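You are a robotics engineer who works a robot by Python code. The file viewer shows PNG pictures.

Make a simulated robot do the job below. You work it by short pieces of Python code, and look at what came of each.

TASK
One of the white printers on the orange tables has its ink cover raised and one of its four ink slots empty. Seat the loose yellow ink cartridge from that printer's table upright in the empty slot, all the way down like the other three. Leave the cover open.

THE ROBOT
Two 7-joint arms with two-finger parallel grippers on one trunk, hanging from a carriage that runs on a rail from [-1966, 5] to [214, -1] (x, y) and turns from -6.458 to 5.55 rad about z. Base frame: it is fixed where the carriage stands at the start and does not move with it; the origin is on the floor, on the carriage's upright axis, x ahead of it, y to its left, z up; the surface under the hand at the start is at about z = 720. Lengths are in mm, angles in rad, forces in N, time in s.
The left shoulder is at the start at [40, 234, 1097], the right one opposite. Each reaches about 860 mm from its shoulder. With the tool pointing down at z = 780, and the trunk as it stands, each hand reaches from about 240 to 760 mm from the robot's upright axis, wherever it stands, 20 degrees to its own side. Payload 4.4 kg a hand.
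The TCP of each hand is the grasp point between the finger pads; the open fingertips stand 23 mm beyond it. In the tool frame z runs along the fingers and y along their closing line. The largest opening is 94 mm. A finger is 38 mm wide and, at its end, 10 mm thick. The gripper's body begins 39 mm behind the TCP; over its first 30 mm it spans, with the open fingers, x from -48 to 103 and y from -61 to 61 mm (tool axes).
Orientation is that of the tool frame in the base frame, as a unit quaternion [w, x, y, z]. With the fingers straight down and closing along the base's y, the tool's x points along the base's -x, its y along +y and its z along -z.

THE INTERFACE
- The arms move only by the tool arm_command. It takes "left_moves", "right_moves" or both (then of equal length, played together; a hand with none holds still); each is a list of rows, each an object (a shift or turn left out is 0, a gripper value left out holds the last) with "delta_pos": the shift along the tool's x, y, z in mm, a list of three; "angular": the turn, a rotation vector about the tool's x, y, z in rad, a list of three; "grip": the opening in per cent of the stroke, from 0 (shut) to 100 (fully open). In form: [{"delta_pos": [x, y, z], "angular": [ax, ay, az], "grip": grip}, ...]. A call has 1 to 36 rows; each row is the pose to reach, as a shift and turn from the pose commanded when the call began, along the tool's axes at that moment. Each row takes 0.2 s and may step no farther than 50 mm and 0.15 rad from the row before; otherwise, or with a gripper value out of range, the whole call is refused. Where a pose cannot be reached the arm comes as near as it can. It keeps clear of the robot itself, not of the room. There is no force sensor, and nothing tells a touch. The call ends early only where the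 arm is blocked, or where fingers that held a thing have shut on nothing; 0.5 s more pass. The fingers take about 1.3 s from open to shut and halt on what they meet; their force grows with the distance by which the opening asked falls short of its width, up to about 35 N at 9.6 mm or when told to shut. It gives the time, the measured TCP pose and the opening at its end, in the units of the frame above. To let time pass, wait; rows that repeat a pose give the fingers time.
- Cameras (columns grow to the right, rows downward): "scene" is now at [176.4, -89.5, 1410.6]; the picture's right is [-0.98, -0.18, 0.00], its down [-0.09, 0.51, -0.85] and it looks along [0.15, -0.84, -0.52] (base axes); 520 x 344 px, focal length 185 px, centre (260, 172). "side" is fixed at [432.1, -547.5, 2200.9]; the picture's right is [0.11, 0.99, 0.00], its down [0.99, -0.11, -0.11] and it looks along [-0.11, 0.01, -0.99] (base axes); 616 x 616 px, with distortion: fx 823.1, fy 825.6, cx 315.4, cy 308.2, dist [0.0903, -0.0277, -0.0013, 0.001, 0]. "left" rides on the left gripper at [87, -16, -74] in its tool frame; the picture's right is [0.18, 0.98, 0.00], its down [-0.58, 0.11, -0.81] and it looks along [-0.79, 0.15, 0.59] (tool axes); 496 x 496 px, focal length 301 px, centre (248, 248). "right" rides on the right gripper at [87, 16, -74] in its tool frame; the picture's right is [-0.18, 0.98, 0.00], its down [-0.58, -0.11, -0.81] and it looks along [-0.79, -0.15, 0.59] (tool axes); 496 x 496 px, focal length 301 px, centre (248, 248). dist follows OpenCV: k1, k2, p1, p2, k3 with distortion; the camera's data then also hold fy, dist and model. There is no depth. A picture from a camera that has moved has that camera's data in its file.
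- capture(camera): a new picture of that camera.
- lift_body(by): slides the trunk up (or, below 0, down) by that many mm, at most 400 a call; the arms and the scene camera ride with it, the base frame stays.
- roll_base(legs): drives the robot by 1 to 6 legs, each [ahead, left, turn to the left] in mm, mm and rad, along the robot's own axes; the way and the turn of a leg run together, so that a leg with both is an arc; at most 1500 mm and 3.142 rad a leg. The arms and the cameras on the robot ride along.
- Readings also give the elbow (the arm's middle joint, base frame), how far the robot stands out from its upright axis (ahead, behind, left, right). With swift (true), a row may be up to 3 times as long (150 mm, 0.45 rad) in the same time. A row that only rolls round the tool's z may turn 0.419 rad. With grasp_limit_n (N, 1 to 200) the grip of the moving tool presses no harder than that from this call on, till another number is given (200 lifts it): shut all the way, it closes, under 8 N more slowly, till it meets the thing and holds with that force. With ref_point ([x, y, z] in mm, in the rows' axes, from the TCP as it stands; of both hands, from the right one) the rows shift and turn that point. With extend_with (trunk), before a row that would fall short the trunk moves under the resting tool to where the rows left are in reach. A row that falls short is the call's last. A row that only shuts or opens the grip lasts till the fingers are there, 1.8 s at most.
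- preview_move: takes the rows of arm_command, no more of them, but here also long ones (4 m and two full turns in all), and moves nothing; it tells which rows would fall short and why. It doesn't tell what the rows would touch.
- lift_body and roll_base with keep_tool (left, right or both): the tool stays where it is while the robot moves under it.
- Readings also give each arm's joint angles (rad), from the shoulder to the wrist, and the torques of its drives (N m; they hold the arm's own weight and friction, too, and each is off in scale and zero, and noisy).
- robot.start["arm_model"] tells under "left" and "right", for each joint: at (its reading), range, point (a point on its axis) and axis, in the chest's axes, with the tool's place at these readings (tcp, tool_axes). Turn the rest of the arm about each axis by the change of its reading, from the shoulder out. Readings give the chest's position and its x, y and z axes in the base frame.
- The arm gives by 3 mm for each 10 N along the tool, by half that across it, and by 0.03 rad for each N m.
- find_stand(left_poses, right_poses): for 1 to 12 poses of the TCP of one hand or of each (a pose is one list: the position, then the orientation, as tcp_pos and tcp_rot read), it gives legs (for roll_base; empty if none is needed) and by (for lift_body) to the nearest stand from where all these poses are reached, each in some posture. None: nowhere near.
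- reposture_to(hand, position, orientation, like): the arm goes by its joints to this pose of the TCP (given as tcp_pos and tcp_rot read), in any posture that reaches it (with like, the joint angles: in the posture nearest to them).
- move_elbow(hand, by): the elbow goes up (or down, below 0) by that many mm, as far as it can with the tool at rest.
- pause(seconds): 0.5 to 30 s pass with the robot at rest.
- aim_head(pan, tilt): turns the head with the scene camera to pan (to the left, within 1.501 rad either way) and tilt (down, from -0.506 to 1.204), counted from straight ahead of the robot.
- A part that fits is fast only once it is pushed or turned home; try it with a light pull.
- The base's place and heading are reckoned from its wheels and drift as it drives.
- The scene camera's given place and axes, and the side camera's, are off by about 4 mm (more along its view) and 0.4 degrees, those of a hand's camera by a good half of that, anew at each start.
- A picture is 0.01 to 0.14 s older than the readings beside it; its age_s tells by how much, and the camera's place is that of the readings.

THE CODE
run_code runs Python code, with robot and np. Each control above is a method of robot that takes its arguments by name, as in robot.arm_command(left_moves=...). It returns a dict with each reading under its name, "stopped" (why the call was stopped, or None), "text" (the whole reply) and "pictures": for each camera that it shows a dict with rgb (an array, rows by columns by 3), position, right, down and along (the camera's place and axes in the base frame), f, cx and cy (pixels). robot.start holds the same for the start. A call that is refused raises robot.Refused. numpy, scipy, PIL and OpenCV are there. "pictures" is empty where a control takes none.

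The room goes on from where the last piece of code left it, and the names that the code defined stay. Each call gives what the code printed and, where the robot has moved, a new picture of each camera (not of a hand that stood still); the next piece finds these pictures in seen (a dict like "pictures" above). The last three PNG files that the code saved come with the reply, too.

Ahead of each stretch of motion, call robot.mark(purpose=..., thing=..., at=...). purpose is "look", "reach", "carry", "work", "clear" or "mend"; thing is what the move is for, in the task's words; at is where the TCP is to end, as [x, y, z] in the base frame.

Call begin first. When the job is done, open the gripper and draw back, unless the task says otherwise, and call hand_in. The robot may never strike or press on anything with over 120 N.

Request:
begin()

```text
The code runs in /workdir/runs/start0.
t: 0.0
left_tcp_pos: [447.3, -25.1, 1201.6]
left_tcp_rot: [0.0, 0.0, 1.0, 0.0]
left_gripper_width: 94.1
left_joint angles: [1.868, 0.152, -1.175, 1.517, 1.868, -2.011, 1.491]
left_joint torques: [18.85, 2.64, 6.09, -5.23, 0.02, -0.46, 0.08]
left_elbow: [392.6, 260.2, 1217.0]
right_tcp_pos: [305.6, -455.0, 1146.3]
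right_tcp_rot: [0.0, -0.001, 1.0, 0.001]
right_gripper_width: 94.0
right_joint angles: [0.391, 2.136, -0.117, 2.096, 2.18, -1.571, 0.379]
right_joint torques: [4.44, 13.98, 7.58, -4.32, 0.19, 0.12, 0.11]
right_elbow: [-6.3, -554.5, 1292.6]
trunk travel left (down, up): [-234.0, 536.0]
robot x, y, heading: [2.6, 1.7, -0.001]
stands out: [496.0, 94.0, 335.0, 634.0]
chest position: [-0.5, -0.1, 1095.7]
chest axes: [[1.0, 0.0, 0.0], [0.0, 1.0, 0.0], [0.0, 0.0, 1.0]]
head pan, tilt: [-1.391, 0.546]
at 0 s; pictures: scene, right, left, side
```

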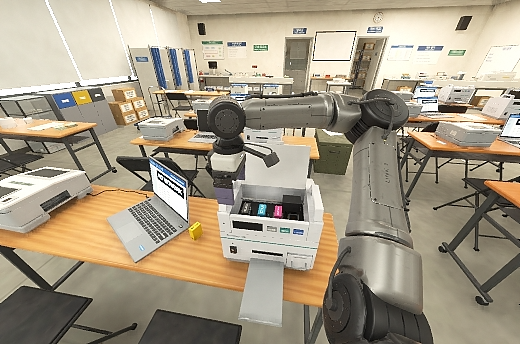

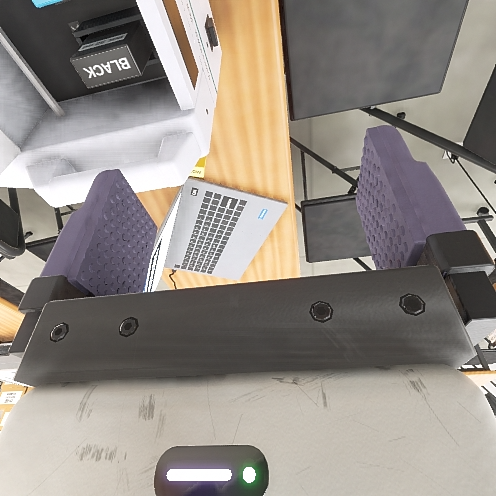

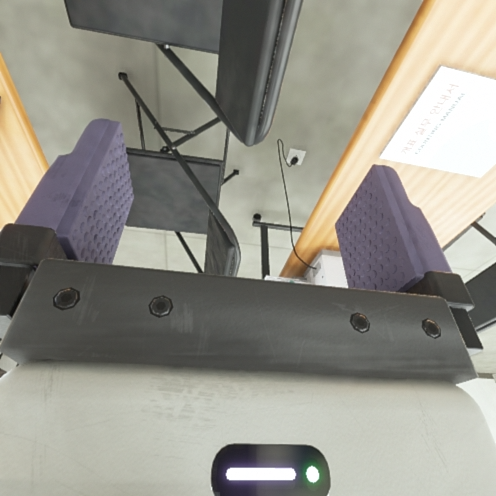

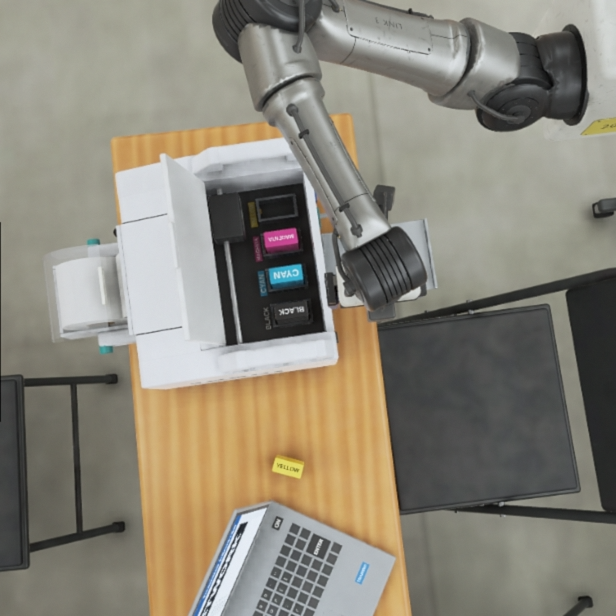

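```python
from PIL import Image
import cv2
S=robot.start
print({k:v for k,v in S.items() if k not in('pictures','text')})
for k,p in S['pictures'].items():
    print(k,{a:b for a,b in p.items() if a!='rgb'})
def crop(p,box,s,name):
    im=Image.fromarray(np.asarray(p['rgb']).astype(np.uint8)).crop(box)
    im=im.resize((im.width*s,im.height*s),Image.BICUBIC); im.save(name)
P0=S['pictures']
crop(P0['side'],(200,170,340,350),6,'a.png')
crop(P0['side'],(255,435,325,505),12,'b.png')
crop(P0['scene'],(170,130,340,290),6,'c.png')
```

```text
{'stopped': None, 't': 0.0, 'left_tcp_pos': [447.3, -25.1, 1201.6], 'left_tcp_rot': [0.0, 0.0, 1.0, 0.0], 'left_gripper_width': 94.1, 'left_joint angles': [1.868, 0.152, -1.175, 1.517, 1.868, -2.011, 1.491], 'left_joint torques': [18.85, 2.64, 6.09, -5.23, 0.02, -0.46, 0.08], 'left_elbow': [392.6, 260.2, 1217.0], 'right_tcp_pos': [305.6, -455.0, 1146.3], 'right_tcp_rot': [0.0, -0.001, 1.0, 0.001], 'right_gripper_width': 94.0, 'right_joint angles': [0.391, 2.136, -0.117, 2.096, 2.18, -1.571, 0.379], 'right_joint torques': [4.44, 13.98, 7.58, -4.32, 0.19, 0.12, 0.11], 'right_elbow': [-6.3, -554.5, 1292.6], 'trunk travel left (down, up)': [-234.0, 536.0], 'robot x, y, heading': [2.6, 1.7, -0.001], 'stands out': [496.0, 94.0, 335.0, 634.0], 'chest position': [-0.5, -0.1, 1095.7], 'chest axes': [[1.0, 0.0, 0.0], [0.0, 1.0, 0.0], [0.0, 0.0, 1.0]], 'head pan, tilt': [-1.391, 0.546], 'arm_model': {'left': {'at': [1.8668, 0.15149, -1.17461, 1.51617, 1.86768, -2.0101, 1.48999], 'range': [[-1.15192, 2.96706], [-0.40143, 2.56563], [-2.56563, 2.56563], [0.03491, 2.51327], [-2.86234, 2.86234], [-2.00713, 2.00713], [-3.00197, 3.00197]], 'point': [[40.0, 161.4, 0.0], [40.0, 234.4, 0.0], [146.2, 251.3, 32.4], [394.8, 262.3, 120.8], [431.8, 174.6, 173.4],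 [447.7, -25.1, 267.4], [447.8, -25.1, 212.4]], 'axis': [[0.0, -1.0, 0.0], [-0.2917, 0.0, 0.9565], [-0.9456, -0.1508, -0.2883], [0.3248, -0.3815, -0.8655], [-0.0722, 0.9024, -0.4248], [-0.9968, -0.0801, -0.0008], [-0.0007, -0.0006, 1.0]], 'slides': [False, False, False, False, False, False, False], 'tcp': [447.9, -25.0, 105.4], 'tool_axes': [[-1.0, 0.0006, -0.0007], [0.0006, 1.0, 0.0006], [0.0007, 0.0006, -1.0]]}, 'right': {'at': [0.39148, 2.13593, -0.11781, 2.09684, 2.17992, -1.5708, 0.37874], 'range': [[-1.15192, 2.96706], [-0.40143, 2.56563], [-2.56563, 2.56563], [0.03491, 2.51327], [-2.86234, 2.86234], [-2.00713, 2.00713], [-3.00197, 3.00197]], 'point': [[40.0, -161.4, 0.0], [40.0, -234.3, 0.0], [17.0, -329.2, 55.6], [-6.7, -552.6, 194.4], [99.6, -537.9, 212.3], [305.3, -456.1, 212.3], [305.3, -456.1, 157.3]], 'axis': [[0.0, -1.0, 0.0], [-0.9243, 0.0, -0.3816], [-0.2044, -0.8445, 0.4951], [-0.2114, 0.5319, 0.82], [0.9292, 0.3696, -0.0001], [0.3696, -0.9292, 0.0003], [0.0, -0.0003, -1.0]], 'slides': [False, False, False, False, False, False, False], 'tcp': [305.3, -456.1, 50.3], 'tool_axes': [[-1.0, 0.0001, 0.0], [0.0001, 1.0, -0.0003], [0.0, -0.0003, -1.0]]}}}
scene {'position': array([ 176.4,  -89.5, 1410.6]), 'right': array([-0.9838, -0.1794,  0.    ]), 'down': array([-0.0933,  0.5114, -0.8543]), 'along': array([ 0.1533, -0.8404, -0.5198]), 'f': 185.4, 'cx': 260.0, 'cy': 172.0, 'age_s': 0.013}
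right {'position': array([ 216.6, -439.2, 1220.8]), 'right': array([ 1.848e-01,  9.828e-01, -3.000e-04]), 'down': array([ 0.5819, -0.1092,  0.8058]), 'along': array([ 0.792 , -0.1491, -0.5921]), 'f': 300.7, 'cx': 248.0, 'cy': 248.0, 'age_s': 0.025}
left {'position': array([ 362. ,  -40.6, 1275.8]), 'right': array([-1.843e-01,  9.829e-01, -9.000e-04]), 'down': array([0.5804, 0.1095, 0.807 ]), 'along': array([ 0.7932,  0.1482, -0.5905]), 'f': 300.7, 'cx': 248.0, 'cy': 248.0, 'age_s': 0.045}
side {'position': array([ 432.1, -547.5, 2200.9]), 'right': array([0.1129, 0.9936, 0.    ]), 'down': array([ 0.988 , -0.1123, -0.1058]), 'along': array([-0.1051,  0.0119, -0.9944]), 'f': 823.1, 'cx': 315.4, 'cy': 308.2, 'fy': 825.6, 'dist': array([ 0.0903, -0.0277, -0.0013,  0.001 ,  0.    ]), 'model': 'radial', 'age_s': 0.105}
at 0 s; pictures: a.png, b.png, c.png
```

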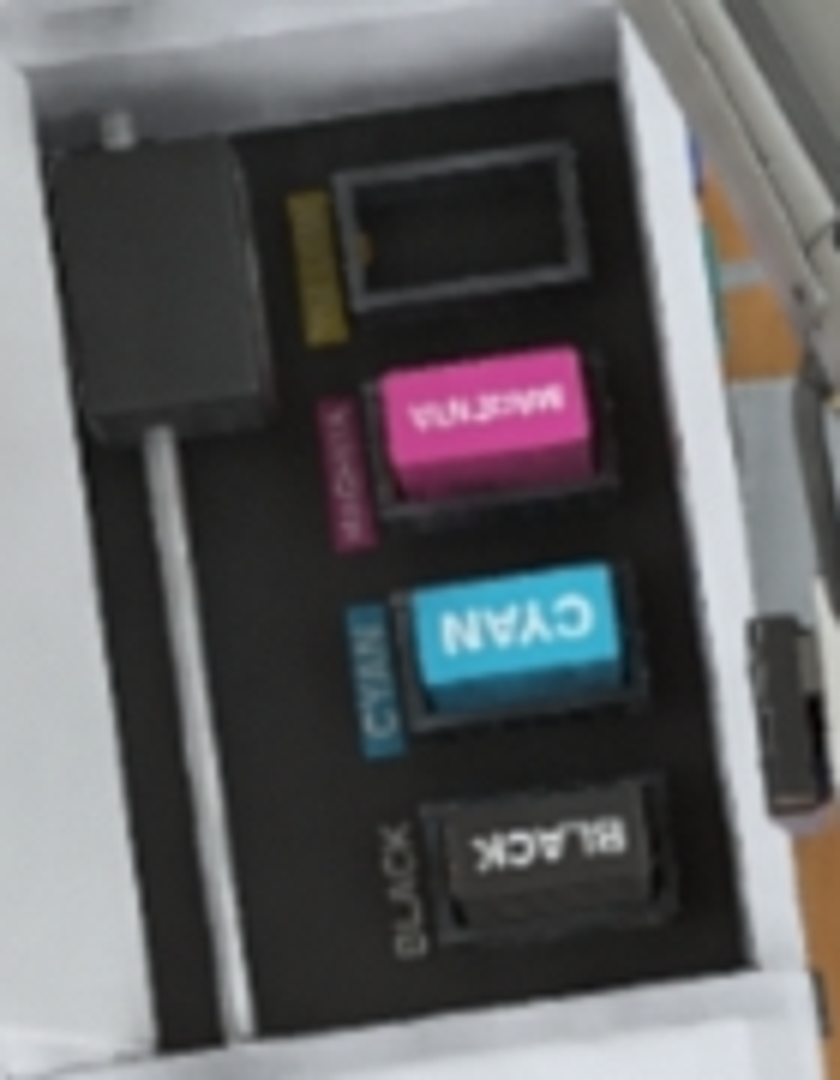

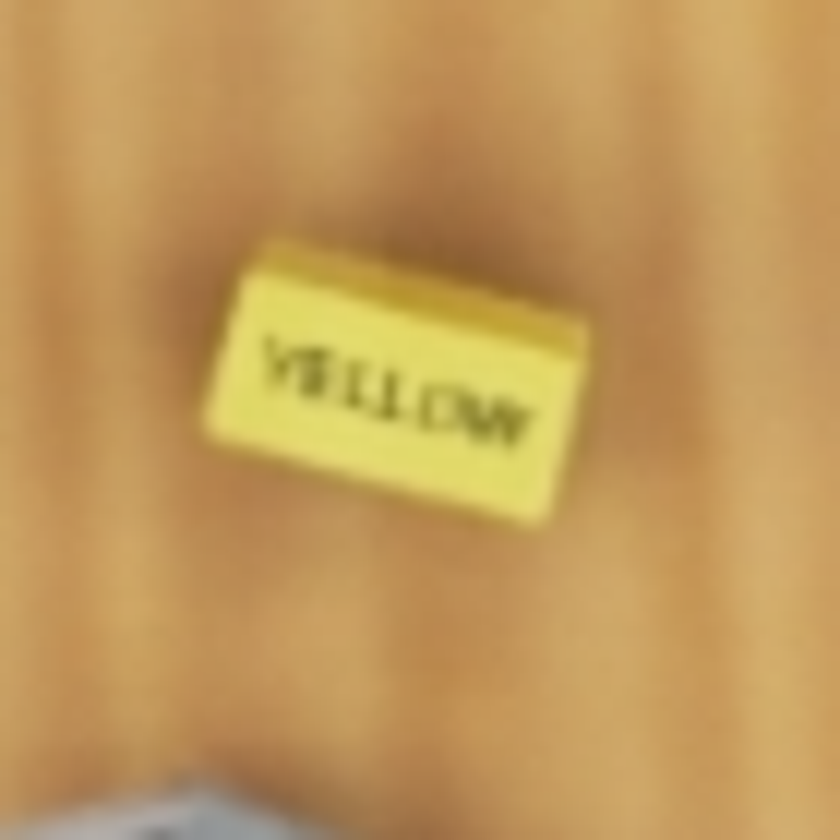

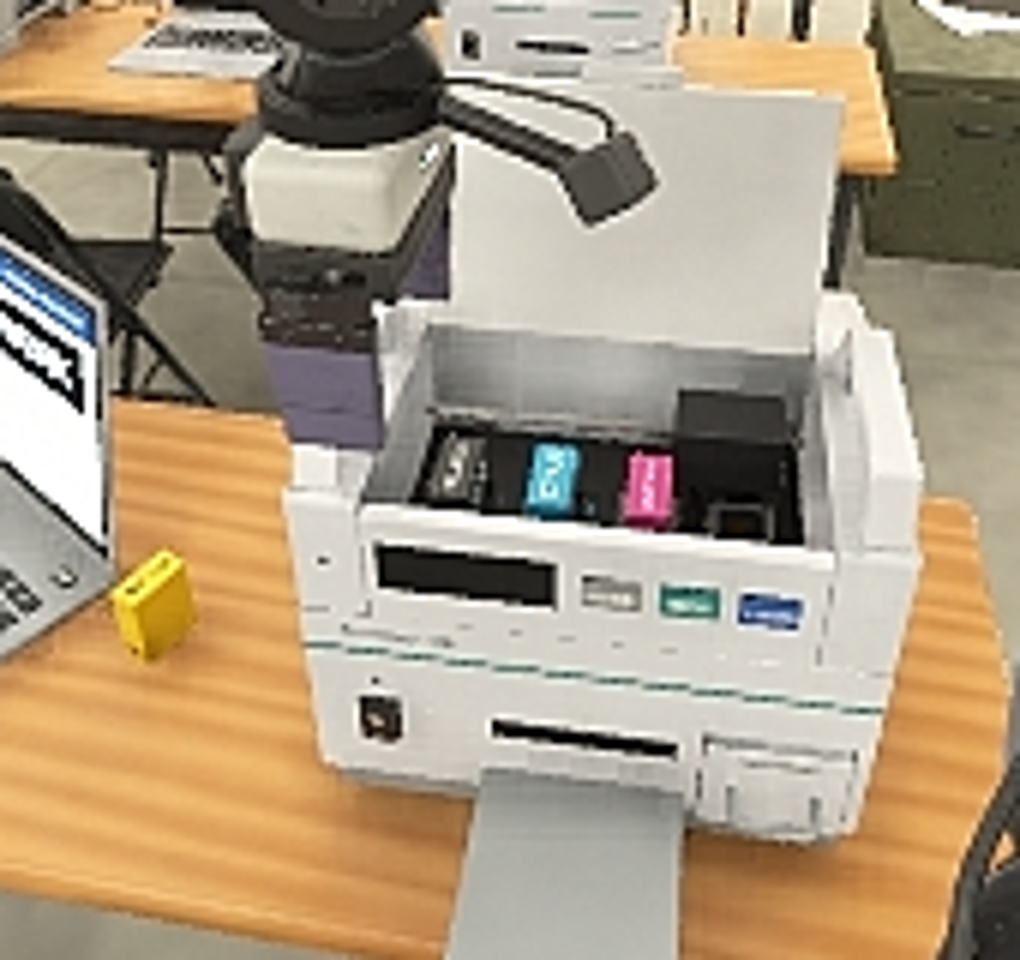

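```python
from scipy.spatial.transform import Rotation as Rot
from scipy.optimize import least_squares
np.set_printoptions(precision=2,suppress=True)
def ray(p,u,v):
    x=(u-p['cx'])/p['f']; y=(v-p['cy'])/p.get('fy',p['f'])
    if 'dist' in p:
        K=np.array([[p['f'],0,p['cx']],[0,p['fy'],p['cy']],[0,0,1.]])
        x,y=cv2.undistortPoints(np.array([[[u,v]]],float),K,np.array(p['dist']))[0,0]
    d=np.array(p['right'])*x+np.array(p['down'])*y+np.array(p['along'])
    return np.array(p['position'],float),d/np.linalg.norm(d)
def onz(p,u,v,z):
    o,d=ray(p,u,v); return o+d*(z-o[2])/d[2]
def proj(p,X):
    X=np.atleast_2d(X)-np.array(p['position'])
    x=X@p['right']/(X@p['along']); y=X@p['down']/(X@p['along'])
    if 'dist' in p:
        k1,k2,p1,p2,k3=p['dist']; r2=x*x+y*y; k=1+k1*r2+k2*r2**2+k3*r2**3
        x,y=x*k+2*p1*x*y+p2*(r2+2*x*x), y*k+p1*(r2+2*y*y)+2*p2*x*y
    return np.c_[x*p['f']+p['cx'],y*p.get('fy',p['f'])+p['cy']]
def tri(*obs):
    A=np.zeros((3,3));b=np.zeros(3);rs=[ray(*o) for o in obs]
    for o,d in rs:
        M=np.eye(3)-np.outer(d,d);A+=M;b+=M@o
    X=np.linalg.solve(A,b)
    return X,[round(float(np.linalg.norm(np.cross(X-o,d))),1) for o,d in rs]
sd,sc,rh=P0['side'],P0['scene'],P0['right']
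a=lambda x,y:(sd,200+x/6,170+y/6)
b=lambda x,y:(sd,255+x/12,435+y/12)
c=lambda x,y:(sc,170+x/6,130+y/6)
print('yellow top',tri(b(395,397),c(147,577)))
print('magenta',tri(a(485,405),c(650,482)))
print('cyan',tri(a(515,625),c(556,474)))
print('black',tri(a(548,843),c(460,464),(rh,106,68)))
print('black',tri(a(548,843),(rh,106,68)))
print('slot',tri(a(461,227),c(740,522)))
print('slot back corners',tri(a(335,172),c(772,506)),tri(a(355,312),c(712,500)))
for q in [(248,268),(578,360),(545,527),(202,432)]: print(onz(*b(*q),770))
print('lid top corners',tri((sd,160,153),c(843,98)))
print('lid hinge',tri((sd,205,181),c(813,348)),tri((sd,226,345),c(447,322)))
print('front wall', tri((sd,327,333),c(362,505)))
# average several pictures
ims=[robot.capture(camera='side')['pictures']['side']['rgb'].astype(float) for _ in range(6)]
sdm=dict(sd); sdm['rgb']=np.mean(ims,0)
crop(sdm,(255,435,325,505),12,'b.png')
g=dict(sdm); g['rgb']=255*(sdm['rgb']/255)**0.6
crop(g,(235,180,315,260),12,'a.png')
crop(rh,(0,0,248,248),4,'c.png')
```

```text
yellow top (array([ 553.17, -602.57,  787.07]), [8.3, 8.3])
magenta (array([ 194.38, -571.47,  966.78]), [5.7, 5.7])
cyan (array([ 249.73, -569.98,  965.01]), [4.9, 4.9])
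black (array([ 304.56, -568.57,  964.67]), [3.8, 6.9, 3.2])
black (array([ 301.02, -569.12,  966.14]), [0.1, 0.1])
slot (array([ 141.83, -573.56,  942.27]), [4.9, 4.9])
slot back corners (array([ 121.34, -605.04,  928.51]), [5.8, 5.8]) (array([ 158.08, -603.7 ,  928.33]), [5.2, 5.2])
[ 527.43 -626.87  770.  ]
[ 545.52 -581.55  770.  ]
[ 568.03 -588.79  770.  ]
[ 549.39 -635.81  770.  ]
lid top corners (array([ 104.37, -712.31, 1152.15]), [6.4, 6.4])
lid hinge (array([ 104.13, -674.19,  999.5 ]), [5.6, 5.6]) (array([ 343.81, -669.51,  991.39]), [0.5, 0.5])
front wall (array([ 347.29, -516.98,  974.9 ]), [6.6, 6.6])
at 0 s; pictures: b.png, a.png, c.png
```

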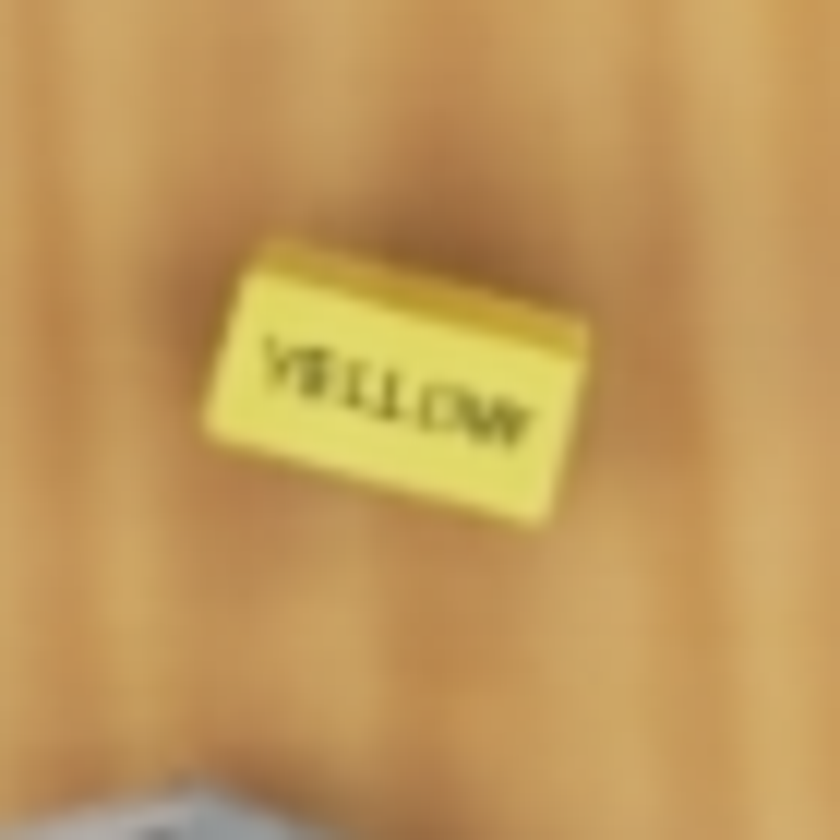

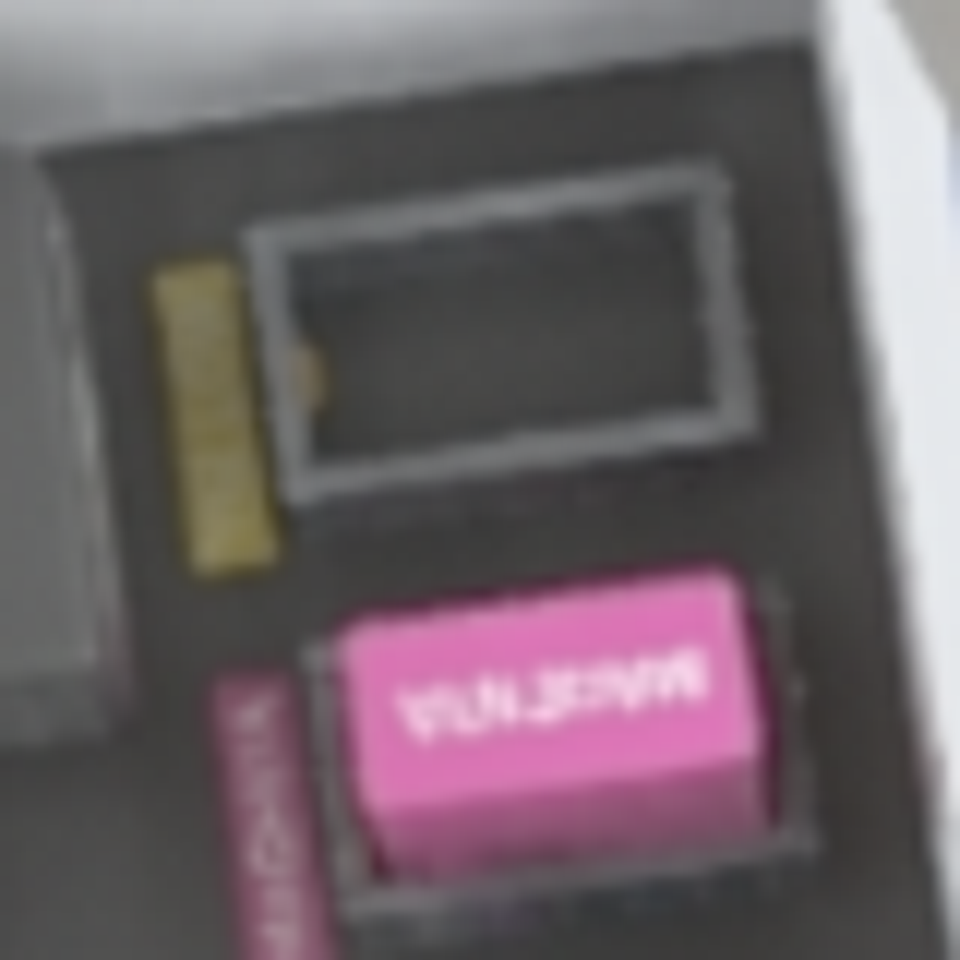

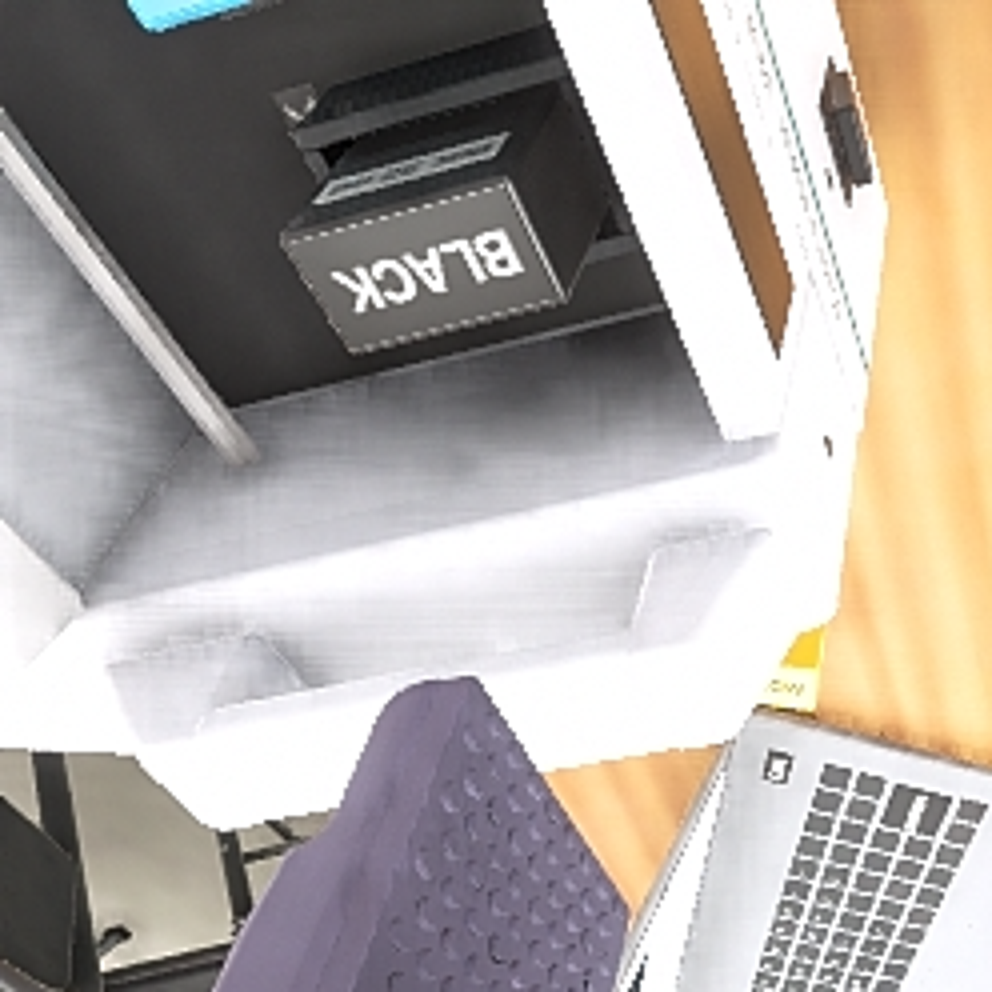

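```python
crop(sc,(95,145,235,275),7,'a.png')
crop(sdm,(170,440,410,616),4,'b.png')
crop(sdm,(100,120,360,400),4,'c.png')
def Rq(q): return Rot.from_quat([q[1],q[2],q[3],q[0]])
def qR(R):
    q=R.as_quat(); return [q[3],q[0],q[1],q[2]]
def Rdown(yaw):
    t=np.radians(yaw); x=np.array([np.cos(t),np.sin(t),0]); z=np.array([0,0,-1.]); return Rot.from_matrix(np.c_[x,np.cross(z,x),z])
cur_p=np.array(S['right_tcp_pos']); cur_R=Rq(S['right_tcp_rot'])
def rows_for(poses,p0=None,R0=None):
    p0=cur_p if p0 is None else p0; R0=cur_R if R0 is None else R0
    out=[]
    for p,R,g in poses:
        r={'delta_pos':[float(v) for v in R0.inv().apply(np.array(p)-p0)],'angular':[float(v) for v in (R0.inv()*R).as_rotvec()]}
        if g is not None: r['grip']=float(g)
        out.append(r)
    return out
r=robot.preview_move(right_moves=rows_for([([500,-560,1100],Rdown(230),None),([549,-606,900],Rdown(248),None),([549,-606,780],Rdown(248),None)]))
print(r)
print(robot.find_stand(right_poses=[[549,-606,780]+qR(Rdown(248)),[140,-573,965]+qR(Rdown(91.5)),[140,-573,1100]+qR(Rdown(91.5))]))
```

```text
{'stopped': None, 'text': 'right hand would fall short: row 3 (row 3: joint 1, 5 at its end (1 is at the shoulder); short by 49.0 mm and 0.0 rad; another posture of the arm reaches the last pose; with extend_with the robot looks for a place from which the rows are in reach)', 'right hand would fall short': 'row 3 (row 3: joint 1, 5 at its end (1 is at the shoulder); short by 49.0 mm and 0.0 rad; another posture of the arm reaches the last pose; with extend_with the robot looks for a place from which the rows are in reach)', 'pictures': {}}
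{'stopped': None, 'text': 'legs: [[150.0, -0.4, 0.0]]\nby: 0.0', 'legs': [[150.0, -0.4, 0.0]], 'by': 0.0, 'pictures': {}}
at 0 s; pictures: scene, side, a.png, b.png, c.png
```

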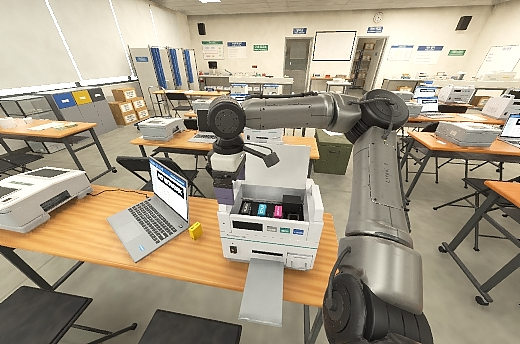

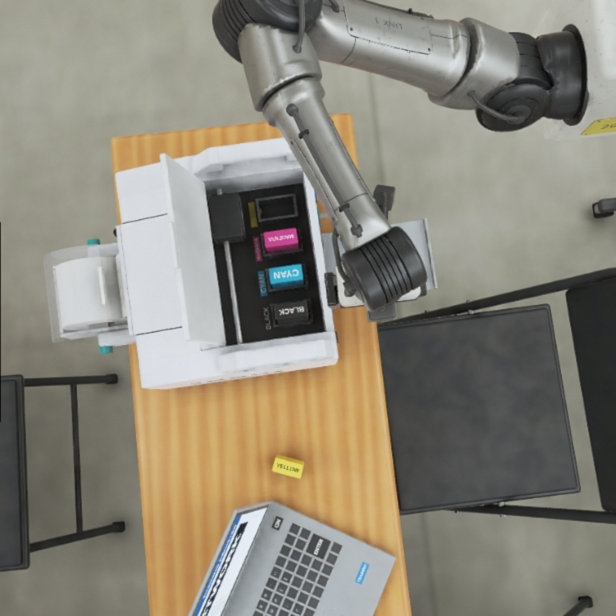

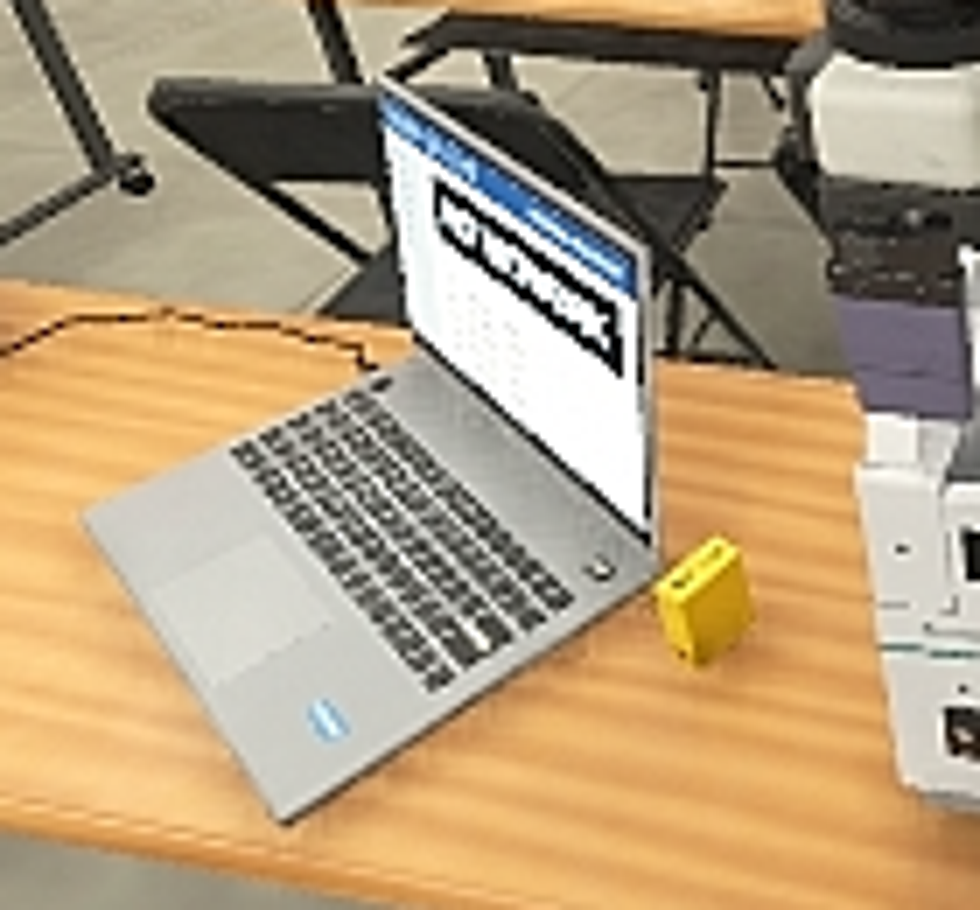

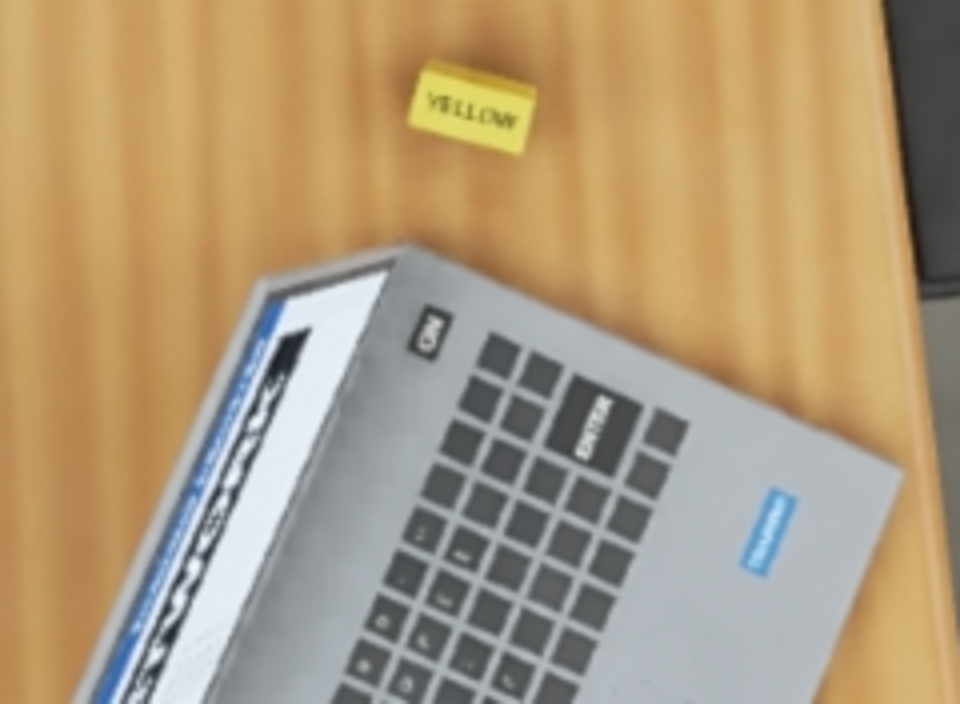

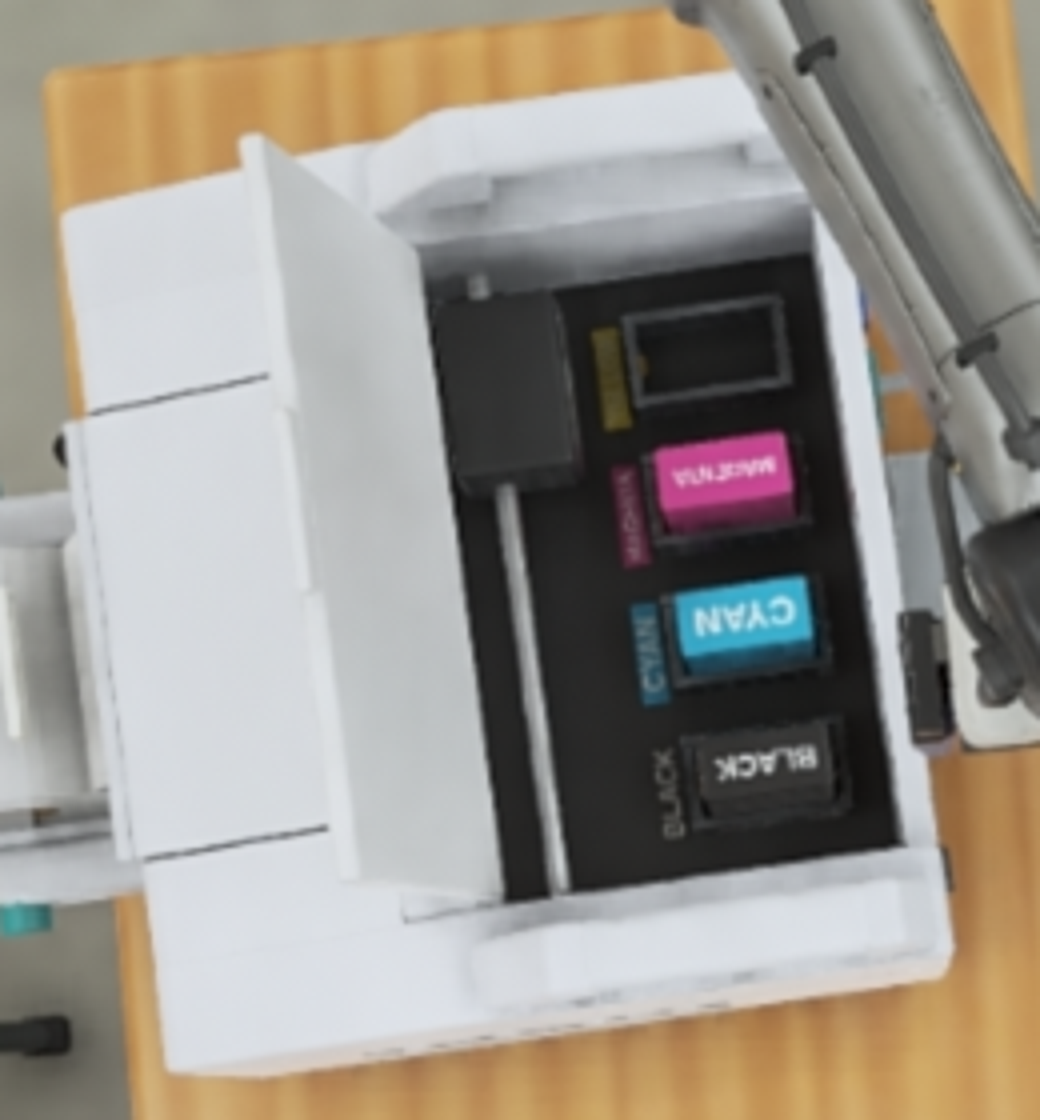

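```python
a2=lambda x,y:(sc,95+x/7,145+y/7)
b2=lambda x,y:(sd,170+x/4,440+y/4)
c2=lambda x,y:(sd,100+x/4,120+y/4)
r2=lambda x,y:(rh,x/4,y/4)
pts={'lapscreen':[a2(651,243),b2(259,279)],
'laphinge':[a2(660,562),b2(408,243),r2(760,708)],
'lapfront':[a2(282,820),b2(903,468),(rh,288,204)],
'lapON':[a2(598,568),b2(430,334),r2(777,768)],
'lapblue':[a2(327,720),b2(768,532),(rh,263,214)],
'ytop':[b(395,397),a2(696,567)],
'mag':[a(485,405),c(650,482)],'cyan':[a(515,625),c(556,474)],'black':[a(548,843),c(460,464),r2(428,268)],
'slotb1':[a(335,172),c(772,506)],'slotb2':[a(355,312),c(712,500)],
'lid':[c2(258,134),c(843,98)],
'hinge_far':[c2(502,900),r2(84,604),c(430,322)],
'hinge_near':[c2(416,246),c(813,352)],
'head':[c2(548,293),c(787,421)],
'earR_back':[c2(440,112),c(888,330)],
}
cams=[sd,sc,rh]; sig=[(4,.4),(4,.4),(2.3,.23)]
def pert(p,x):
    q=dict(p); R=Rot.from_rotvec(np.radians(x[3:6])); q['position']=np.array(p['position'])+x[:3]
    for k in('right','down','along'): q[k]=R.apply(p[k])
    return q
names=list(pts); X0=np.array([tri(*pts[n])[0] for n in names])
def res(x):
    cs=[pert(cm,x[6*i:6*i+6]) for i,cm in enumerate(cams)]
    X=x[18:].reshape(-1,3); r=[]
    for i in range(3): r+=list(x[6*i:6*i+3]/sig[i][0])+list(x[6*i+3:6*i+6]/sig[i][1])
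    for n,Xn in zip(names,X):
        for p,u,v in pts[n]:
            i=[k for k in range(3) if cams[k] is p][0]
            r+=list((proj(cs[i],Xn)[0]-[u,v])/0.6)
    return np.array(r)
sol=least_squares(res,np.r_[np.zeros(18),X0.ravel()],loss='soft_l1')
print(sol.x[:18].reshape(3,6),sol.cost)
for n,X in zip(names,sol.x[18:].reshape(-1,3)): print(n,X)
sdc,scc,rhc=[pert(cm,sol.x[6*i:6*i+6]) for i,cm in enumerate(cams)]
zb=sol.x[18:].reshape(-1,3)[names.index('black')][2]
Q=np.array([onz(rhc,x/4,y/4,zb) for x,y in[(283,243),(508,178),(565,300),(352,354)]]);print(Q,np.linalg.norm(Q-np.roll(Q,1,0),axis=1))
# arm model
AM=S['arm_model']['right']
def fk(q,chest=np.array([0,0,1095.7]),h=0):
    R=np.eye(3);t=np.zeros(3);P=[]
    for i in range(7):
        pt=np.array(AM['point'][i]);P.append(R@pt+t)
        Ri=Rot.from_rotvec(np.array(AM['axis'][i])*(q[i]-AM['at'][i])).as_matrix()
        t=t+R@(pt-Ri@pt);R=R@Ri
    H=Rot.from_euler('z',h).as_matrix()
    return H@(R@np.array(AM['tcp'])+t)+chest,Rot.from_matrix(H@R@np.array(AM['tool_axes']).T),np.array(P)@H.T+chest
lo,hi=np.array(AM['range']).T
def ik(p,R,q0,chest,h=0):
    f=lambda q:(lambda o:np.r_[o[0]-p,300*(R.inv()*o[1]).as_rotvec(),2*(q-q0)])(fk(q,chest,h))
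    s=least_squares(f,np.clip(q0,lo+1e-3,hi-1e-3),bounds=(lo,hi));return s.x,np.linalg.norm(s.fun[:6])
for bx,bz in[(150,0),(200,0),(200,60)]:
    ch=np.array([bx,0,1095.7+bz]);q=np.array(AM['at']);print(bx,bz)
    for p,y in[([500,-560,1100],230),([549,-606,900],248),([549,-606,780],248),([530,-590,1000],240),([400,-560,1130],180),([140,-573,1100],91),([140,-573,965],91)]:
        q,e=ik(np.array(p),Rdown(y),q,ch);print(p,q,round(e,1),fk(q,ch)[2][3])
```

```text
[[-0.85 -0.56  0.66  0.11 -0.05 -0.04]
 [-1.05 -1.   -1.23 -0.13  0.37 -0.72]
 [ 0.63  0.52  0.18 -0.01 -0.    0.14]] 11.179662646640695
lapscreen [ 581.15 -680.82  974.67]
laphinge [ 603.38 -640.35  732.38]
lapfront [ 721.12 -438.78  732.03]
lapON [ 641.95 -635.46  736.97]
lapblue [ 740.45 -499.74  734.66]
ytop [ 546.94 -604.98  786.58]
mag [ 189.06 -570.67  967.31]
cyan [ 245.03 -569.41  965.2 ]
black [ 301.31 -567.03  966.71]
slotb1 [ 115.92 -603.66  929.45]
slotb2 [ 153.06 -602.5   928.98]
lid [  99.75 -705.   1154.31]
hinge_far [ 342.98 -668.75  991.72]
hinge_near [  97.89 -674.74  995.49]
head [ 115.15 -629.22  974.3 ]
earR_back [  59.12 -657.44 1029.27]
[[ 292.18 -592.11  966.71]
 [ 289.9  -543.8   966.71]
 [ 311.84 -543.34  966.71]
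 [ 313.66 -591.71  966.71]] [21.48 48.37 21.94 48.4 ]
150 0
[500, -560, 1100] [ 0.35  1.92 -0.18  1.82  1.93 -1.66 -0.69] 0.0 [ 176.76 -588.41 1221.08]
[549, -606, 900] [ 0.24  1.55 -0.32  1.67  1.55 -1.5  -1.08] 0.0 [ 222.86 -608.63 1086.41]
[549, -606, 780] [ 0.17  1.39 -0.41  1.58  1.38 -1.34 -1.11] 0.0 [ 231.79 -600.39 1021.42]
[530, -590, 1000] [ 0.35  1.71 -0.29  1.76  1.71 -1.61 -0.9 ] 0.0 [ 203.77 -606.56 1145.88]
[400, -560, 1130] [ 0.66  2.25 -0.57  1.99  2.13 -1.53  0.01] 0.0 [  73.85 -535.97 1287.52]
[140, -573, 1100] [ 1.56  2.57 -1.02  2.17  1.91 -2.01  1.23] 18.7 [-109.44 -460.67 1115.29]
[140, -573, 965] [ 1.87  2.57 -1.43  2.26  1.57 -2.01  1.23] 39.7 [ -95.7  -464.27 1013.38]
200 0
[500, -560, 1100] [ 0.61  2.03 -0.47  1.94  1.99 -1.61 -0.73] 0.0 [ 174.3  -576.24 1237.29]
[549, -606, 900] [ 0.44  1.78 -0.73  1.8   1.7  -1.26 -1.09] 0.0 [ 236.28 -605.01 1157.73]
[549, -606, 780] [ 0.34  1.62 -0.84  1.71  1.55 -1.07 -1.07] 0.0 [ 261.44 -609.57 1097.76]
[530, -590, 1000] [ 0.5   1.94 -0.61  1.89  1.85 -1.39 -0.95] 0.0 [ 206.65 -590.48 1211.07]
[400, -560, 1130] [ 0.66  2.48 -0.73  2.07  2.24 -1.38 -0.17] 0.0 [  85.51 -480.6  1333.94]
[140, -573, 1100] [ 1.55  2.57 -1.04  2.09  1.87 -2.01  1.15] 64.3 [ -59.13 -460.93 1116.84]
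[140, -573, 965] [ 1.8   2.57 -1.41  2.16  1.58 -2.01  1.14] 80.3 [ -50.42 -464.19 1031.72]
200 60
[500, -560, 1100] [ 0.58  2.05 -0.62  2.01  1.94 -1.42 -0.74] 0.0 [ 175.67 -574.83 1301.26]
[549, -606, 900] [ 0.4   1.71 -0.8   1.77  1.62 -1.16 -1.07] 0.0 [ 248.63 -608.39 1191.37]
[549, -606, 780] [ 0.31  1.51 -0.88  1.62  1.47 -1.01 -1.07] 0.0 [ 273.22 -606.79 1117.8 ]
[530, -590, 1000] [ 0.48  1.89 -0.73  1.9   1.77 -1.27 -0.93] 0.0 [ 215.75 -596.74 1252.33]
[400, -560, 1130] [ 0.64  2.45 -0.85  2.16  2.15 -1.22 -0.13] 0.0 [  94.4  -492.41 1386.94]
[140, -573, 1100] [ 1.67  2.57 -1.2   2.14  1.75 -2.01  1.16] 68.2 [ -57.95 -462.74 1137.49]
[140, -573, 965] [ 0.33  2.57 -1.92  2.27  2.63 -0.26  0.18] 0.4 [ 133.82 -462.91 1434.55]
at 0 s; pictures: none, as the robot has not moved
```

```python
lh=P0['left']
def gam(p,g=0.6):
    q=dict(p);q['rgb']=255*(np.asarray(p['rgb'])/255.)**g;return q
crop(gam(rh),(296,100,496,400),4,'a.png')
crop(gam(rh),(0,130,200,430),4,'b.png')
im1=Image.fromarray(gam(sdm)['rgb'].astype(np.uint8)).crop((310,170,450,330)).resize((700,800),Image.BICUBIC)
im2=Image.fromarray(gam(sc)['rgb'].astype(np.uint8)).crop((195,90,295,215)).resize((640,800),Image.BICUBIC)
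im=Image.new('RGB',(1340,800));im.paste(im1,(0,0));im.paste(im2,(700,0));im.save('c.png')
```

```text
at 0 s; pictures: a.png, b.png, c.png
```

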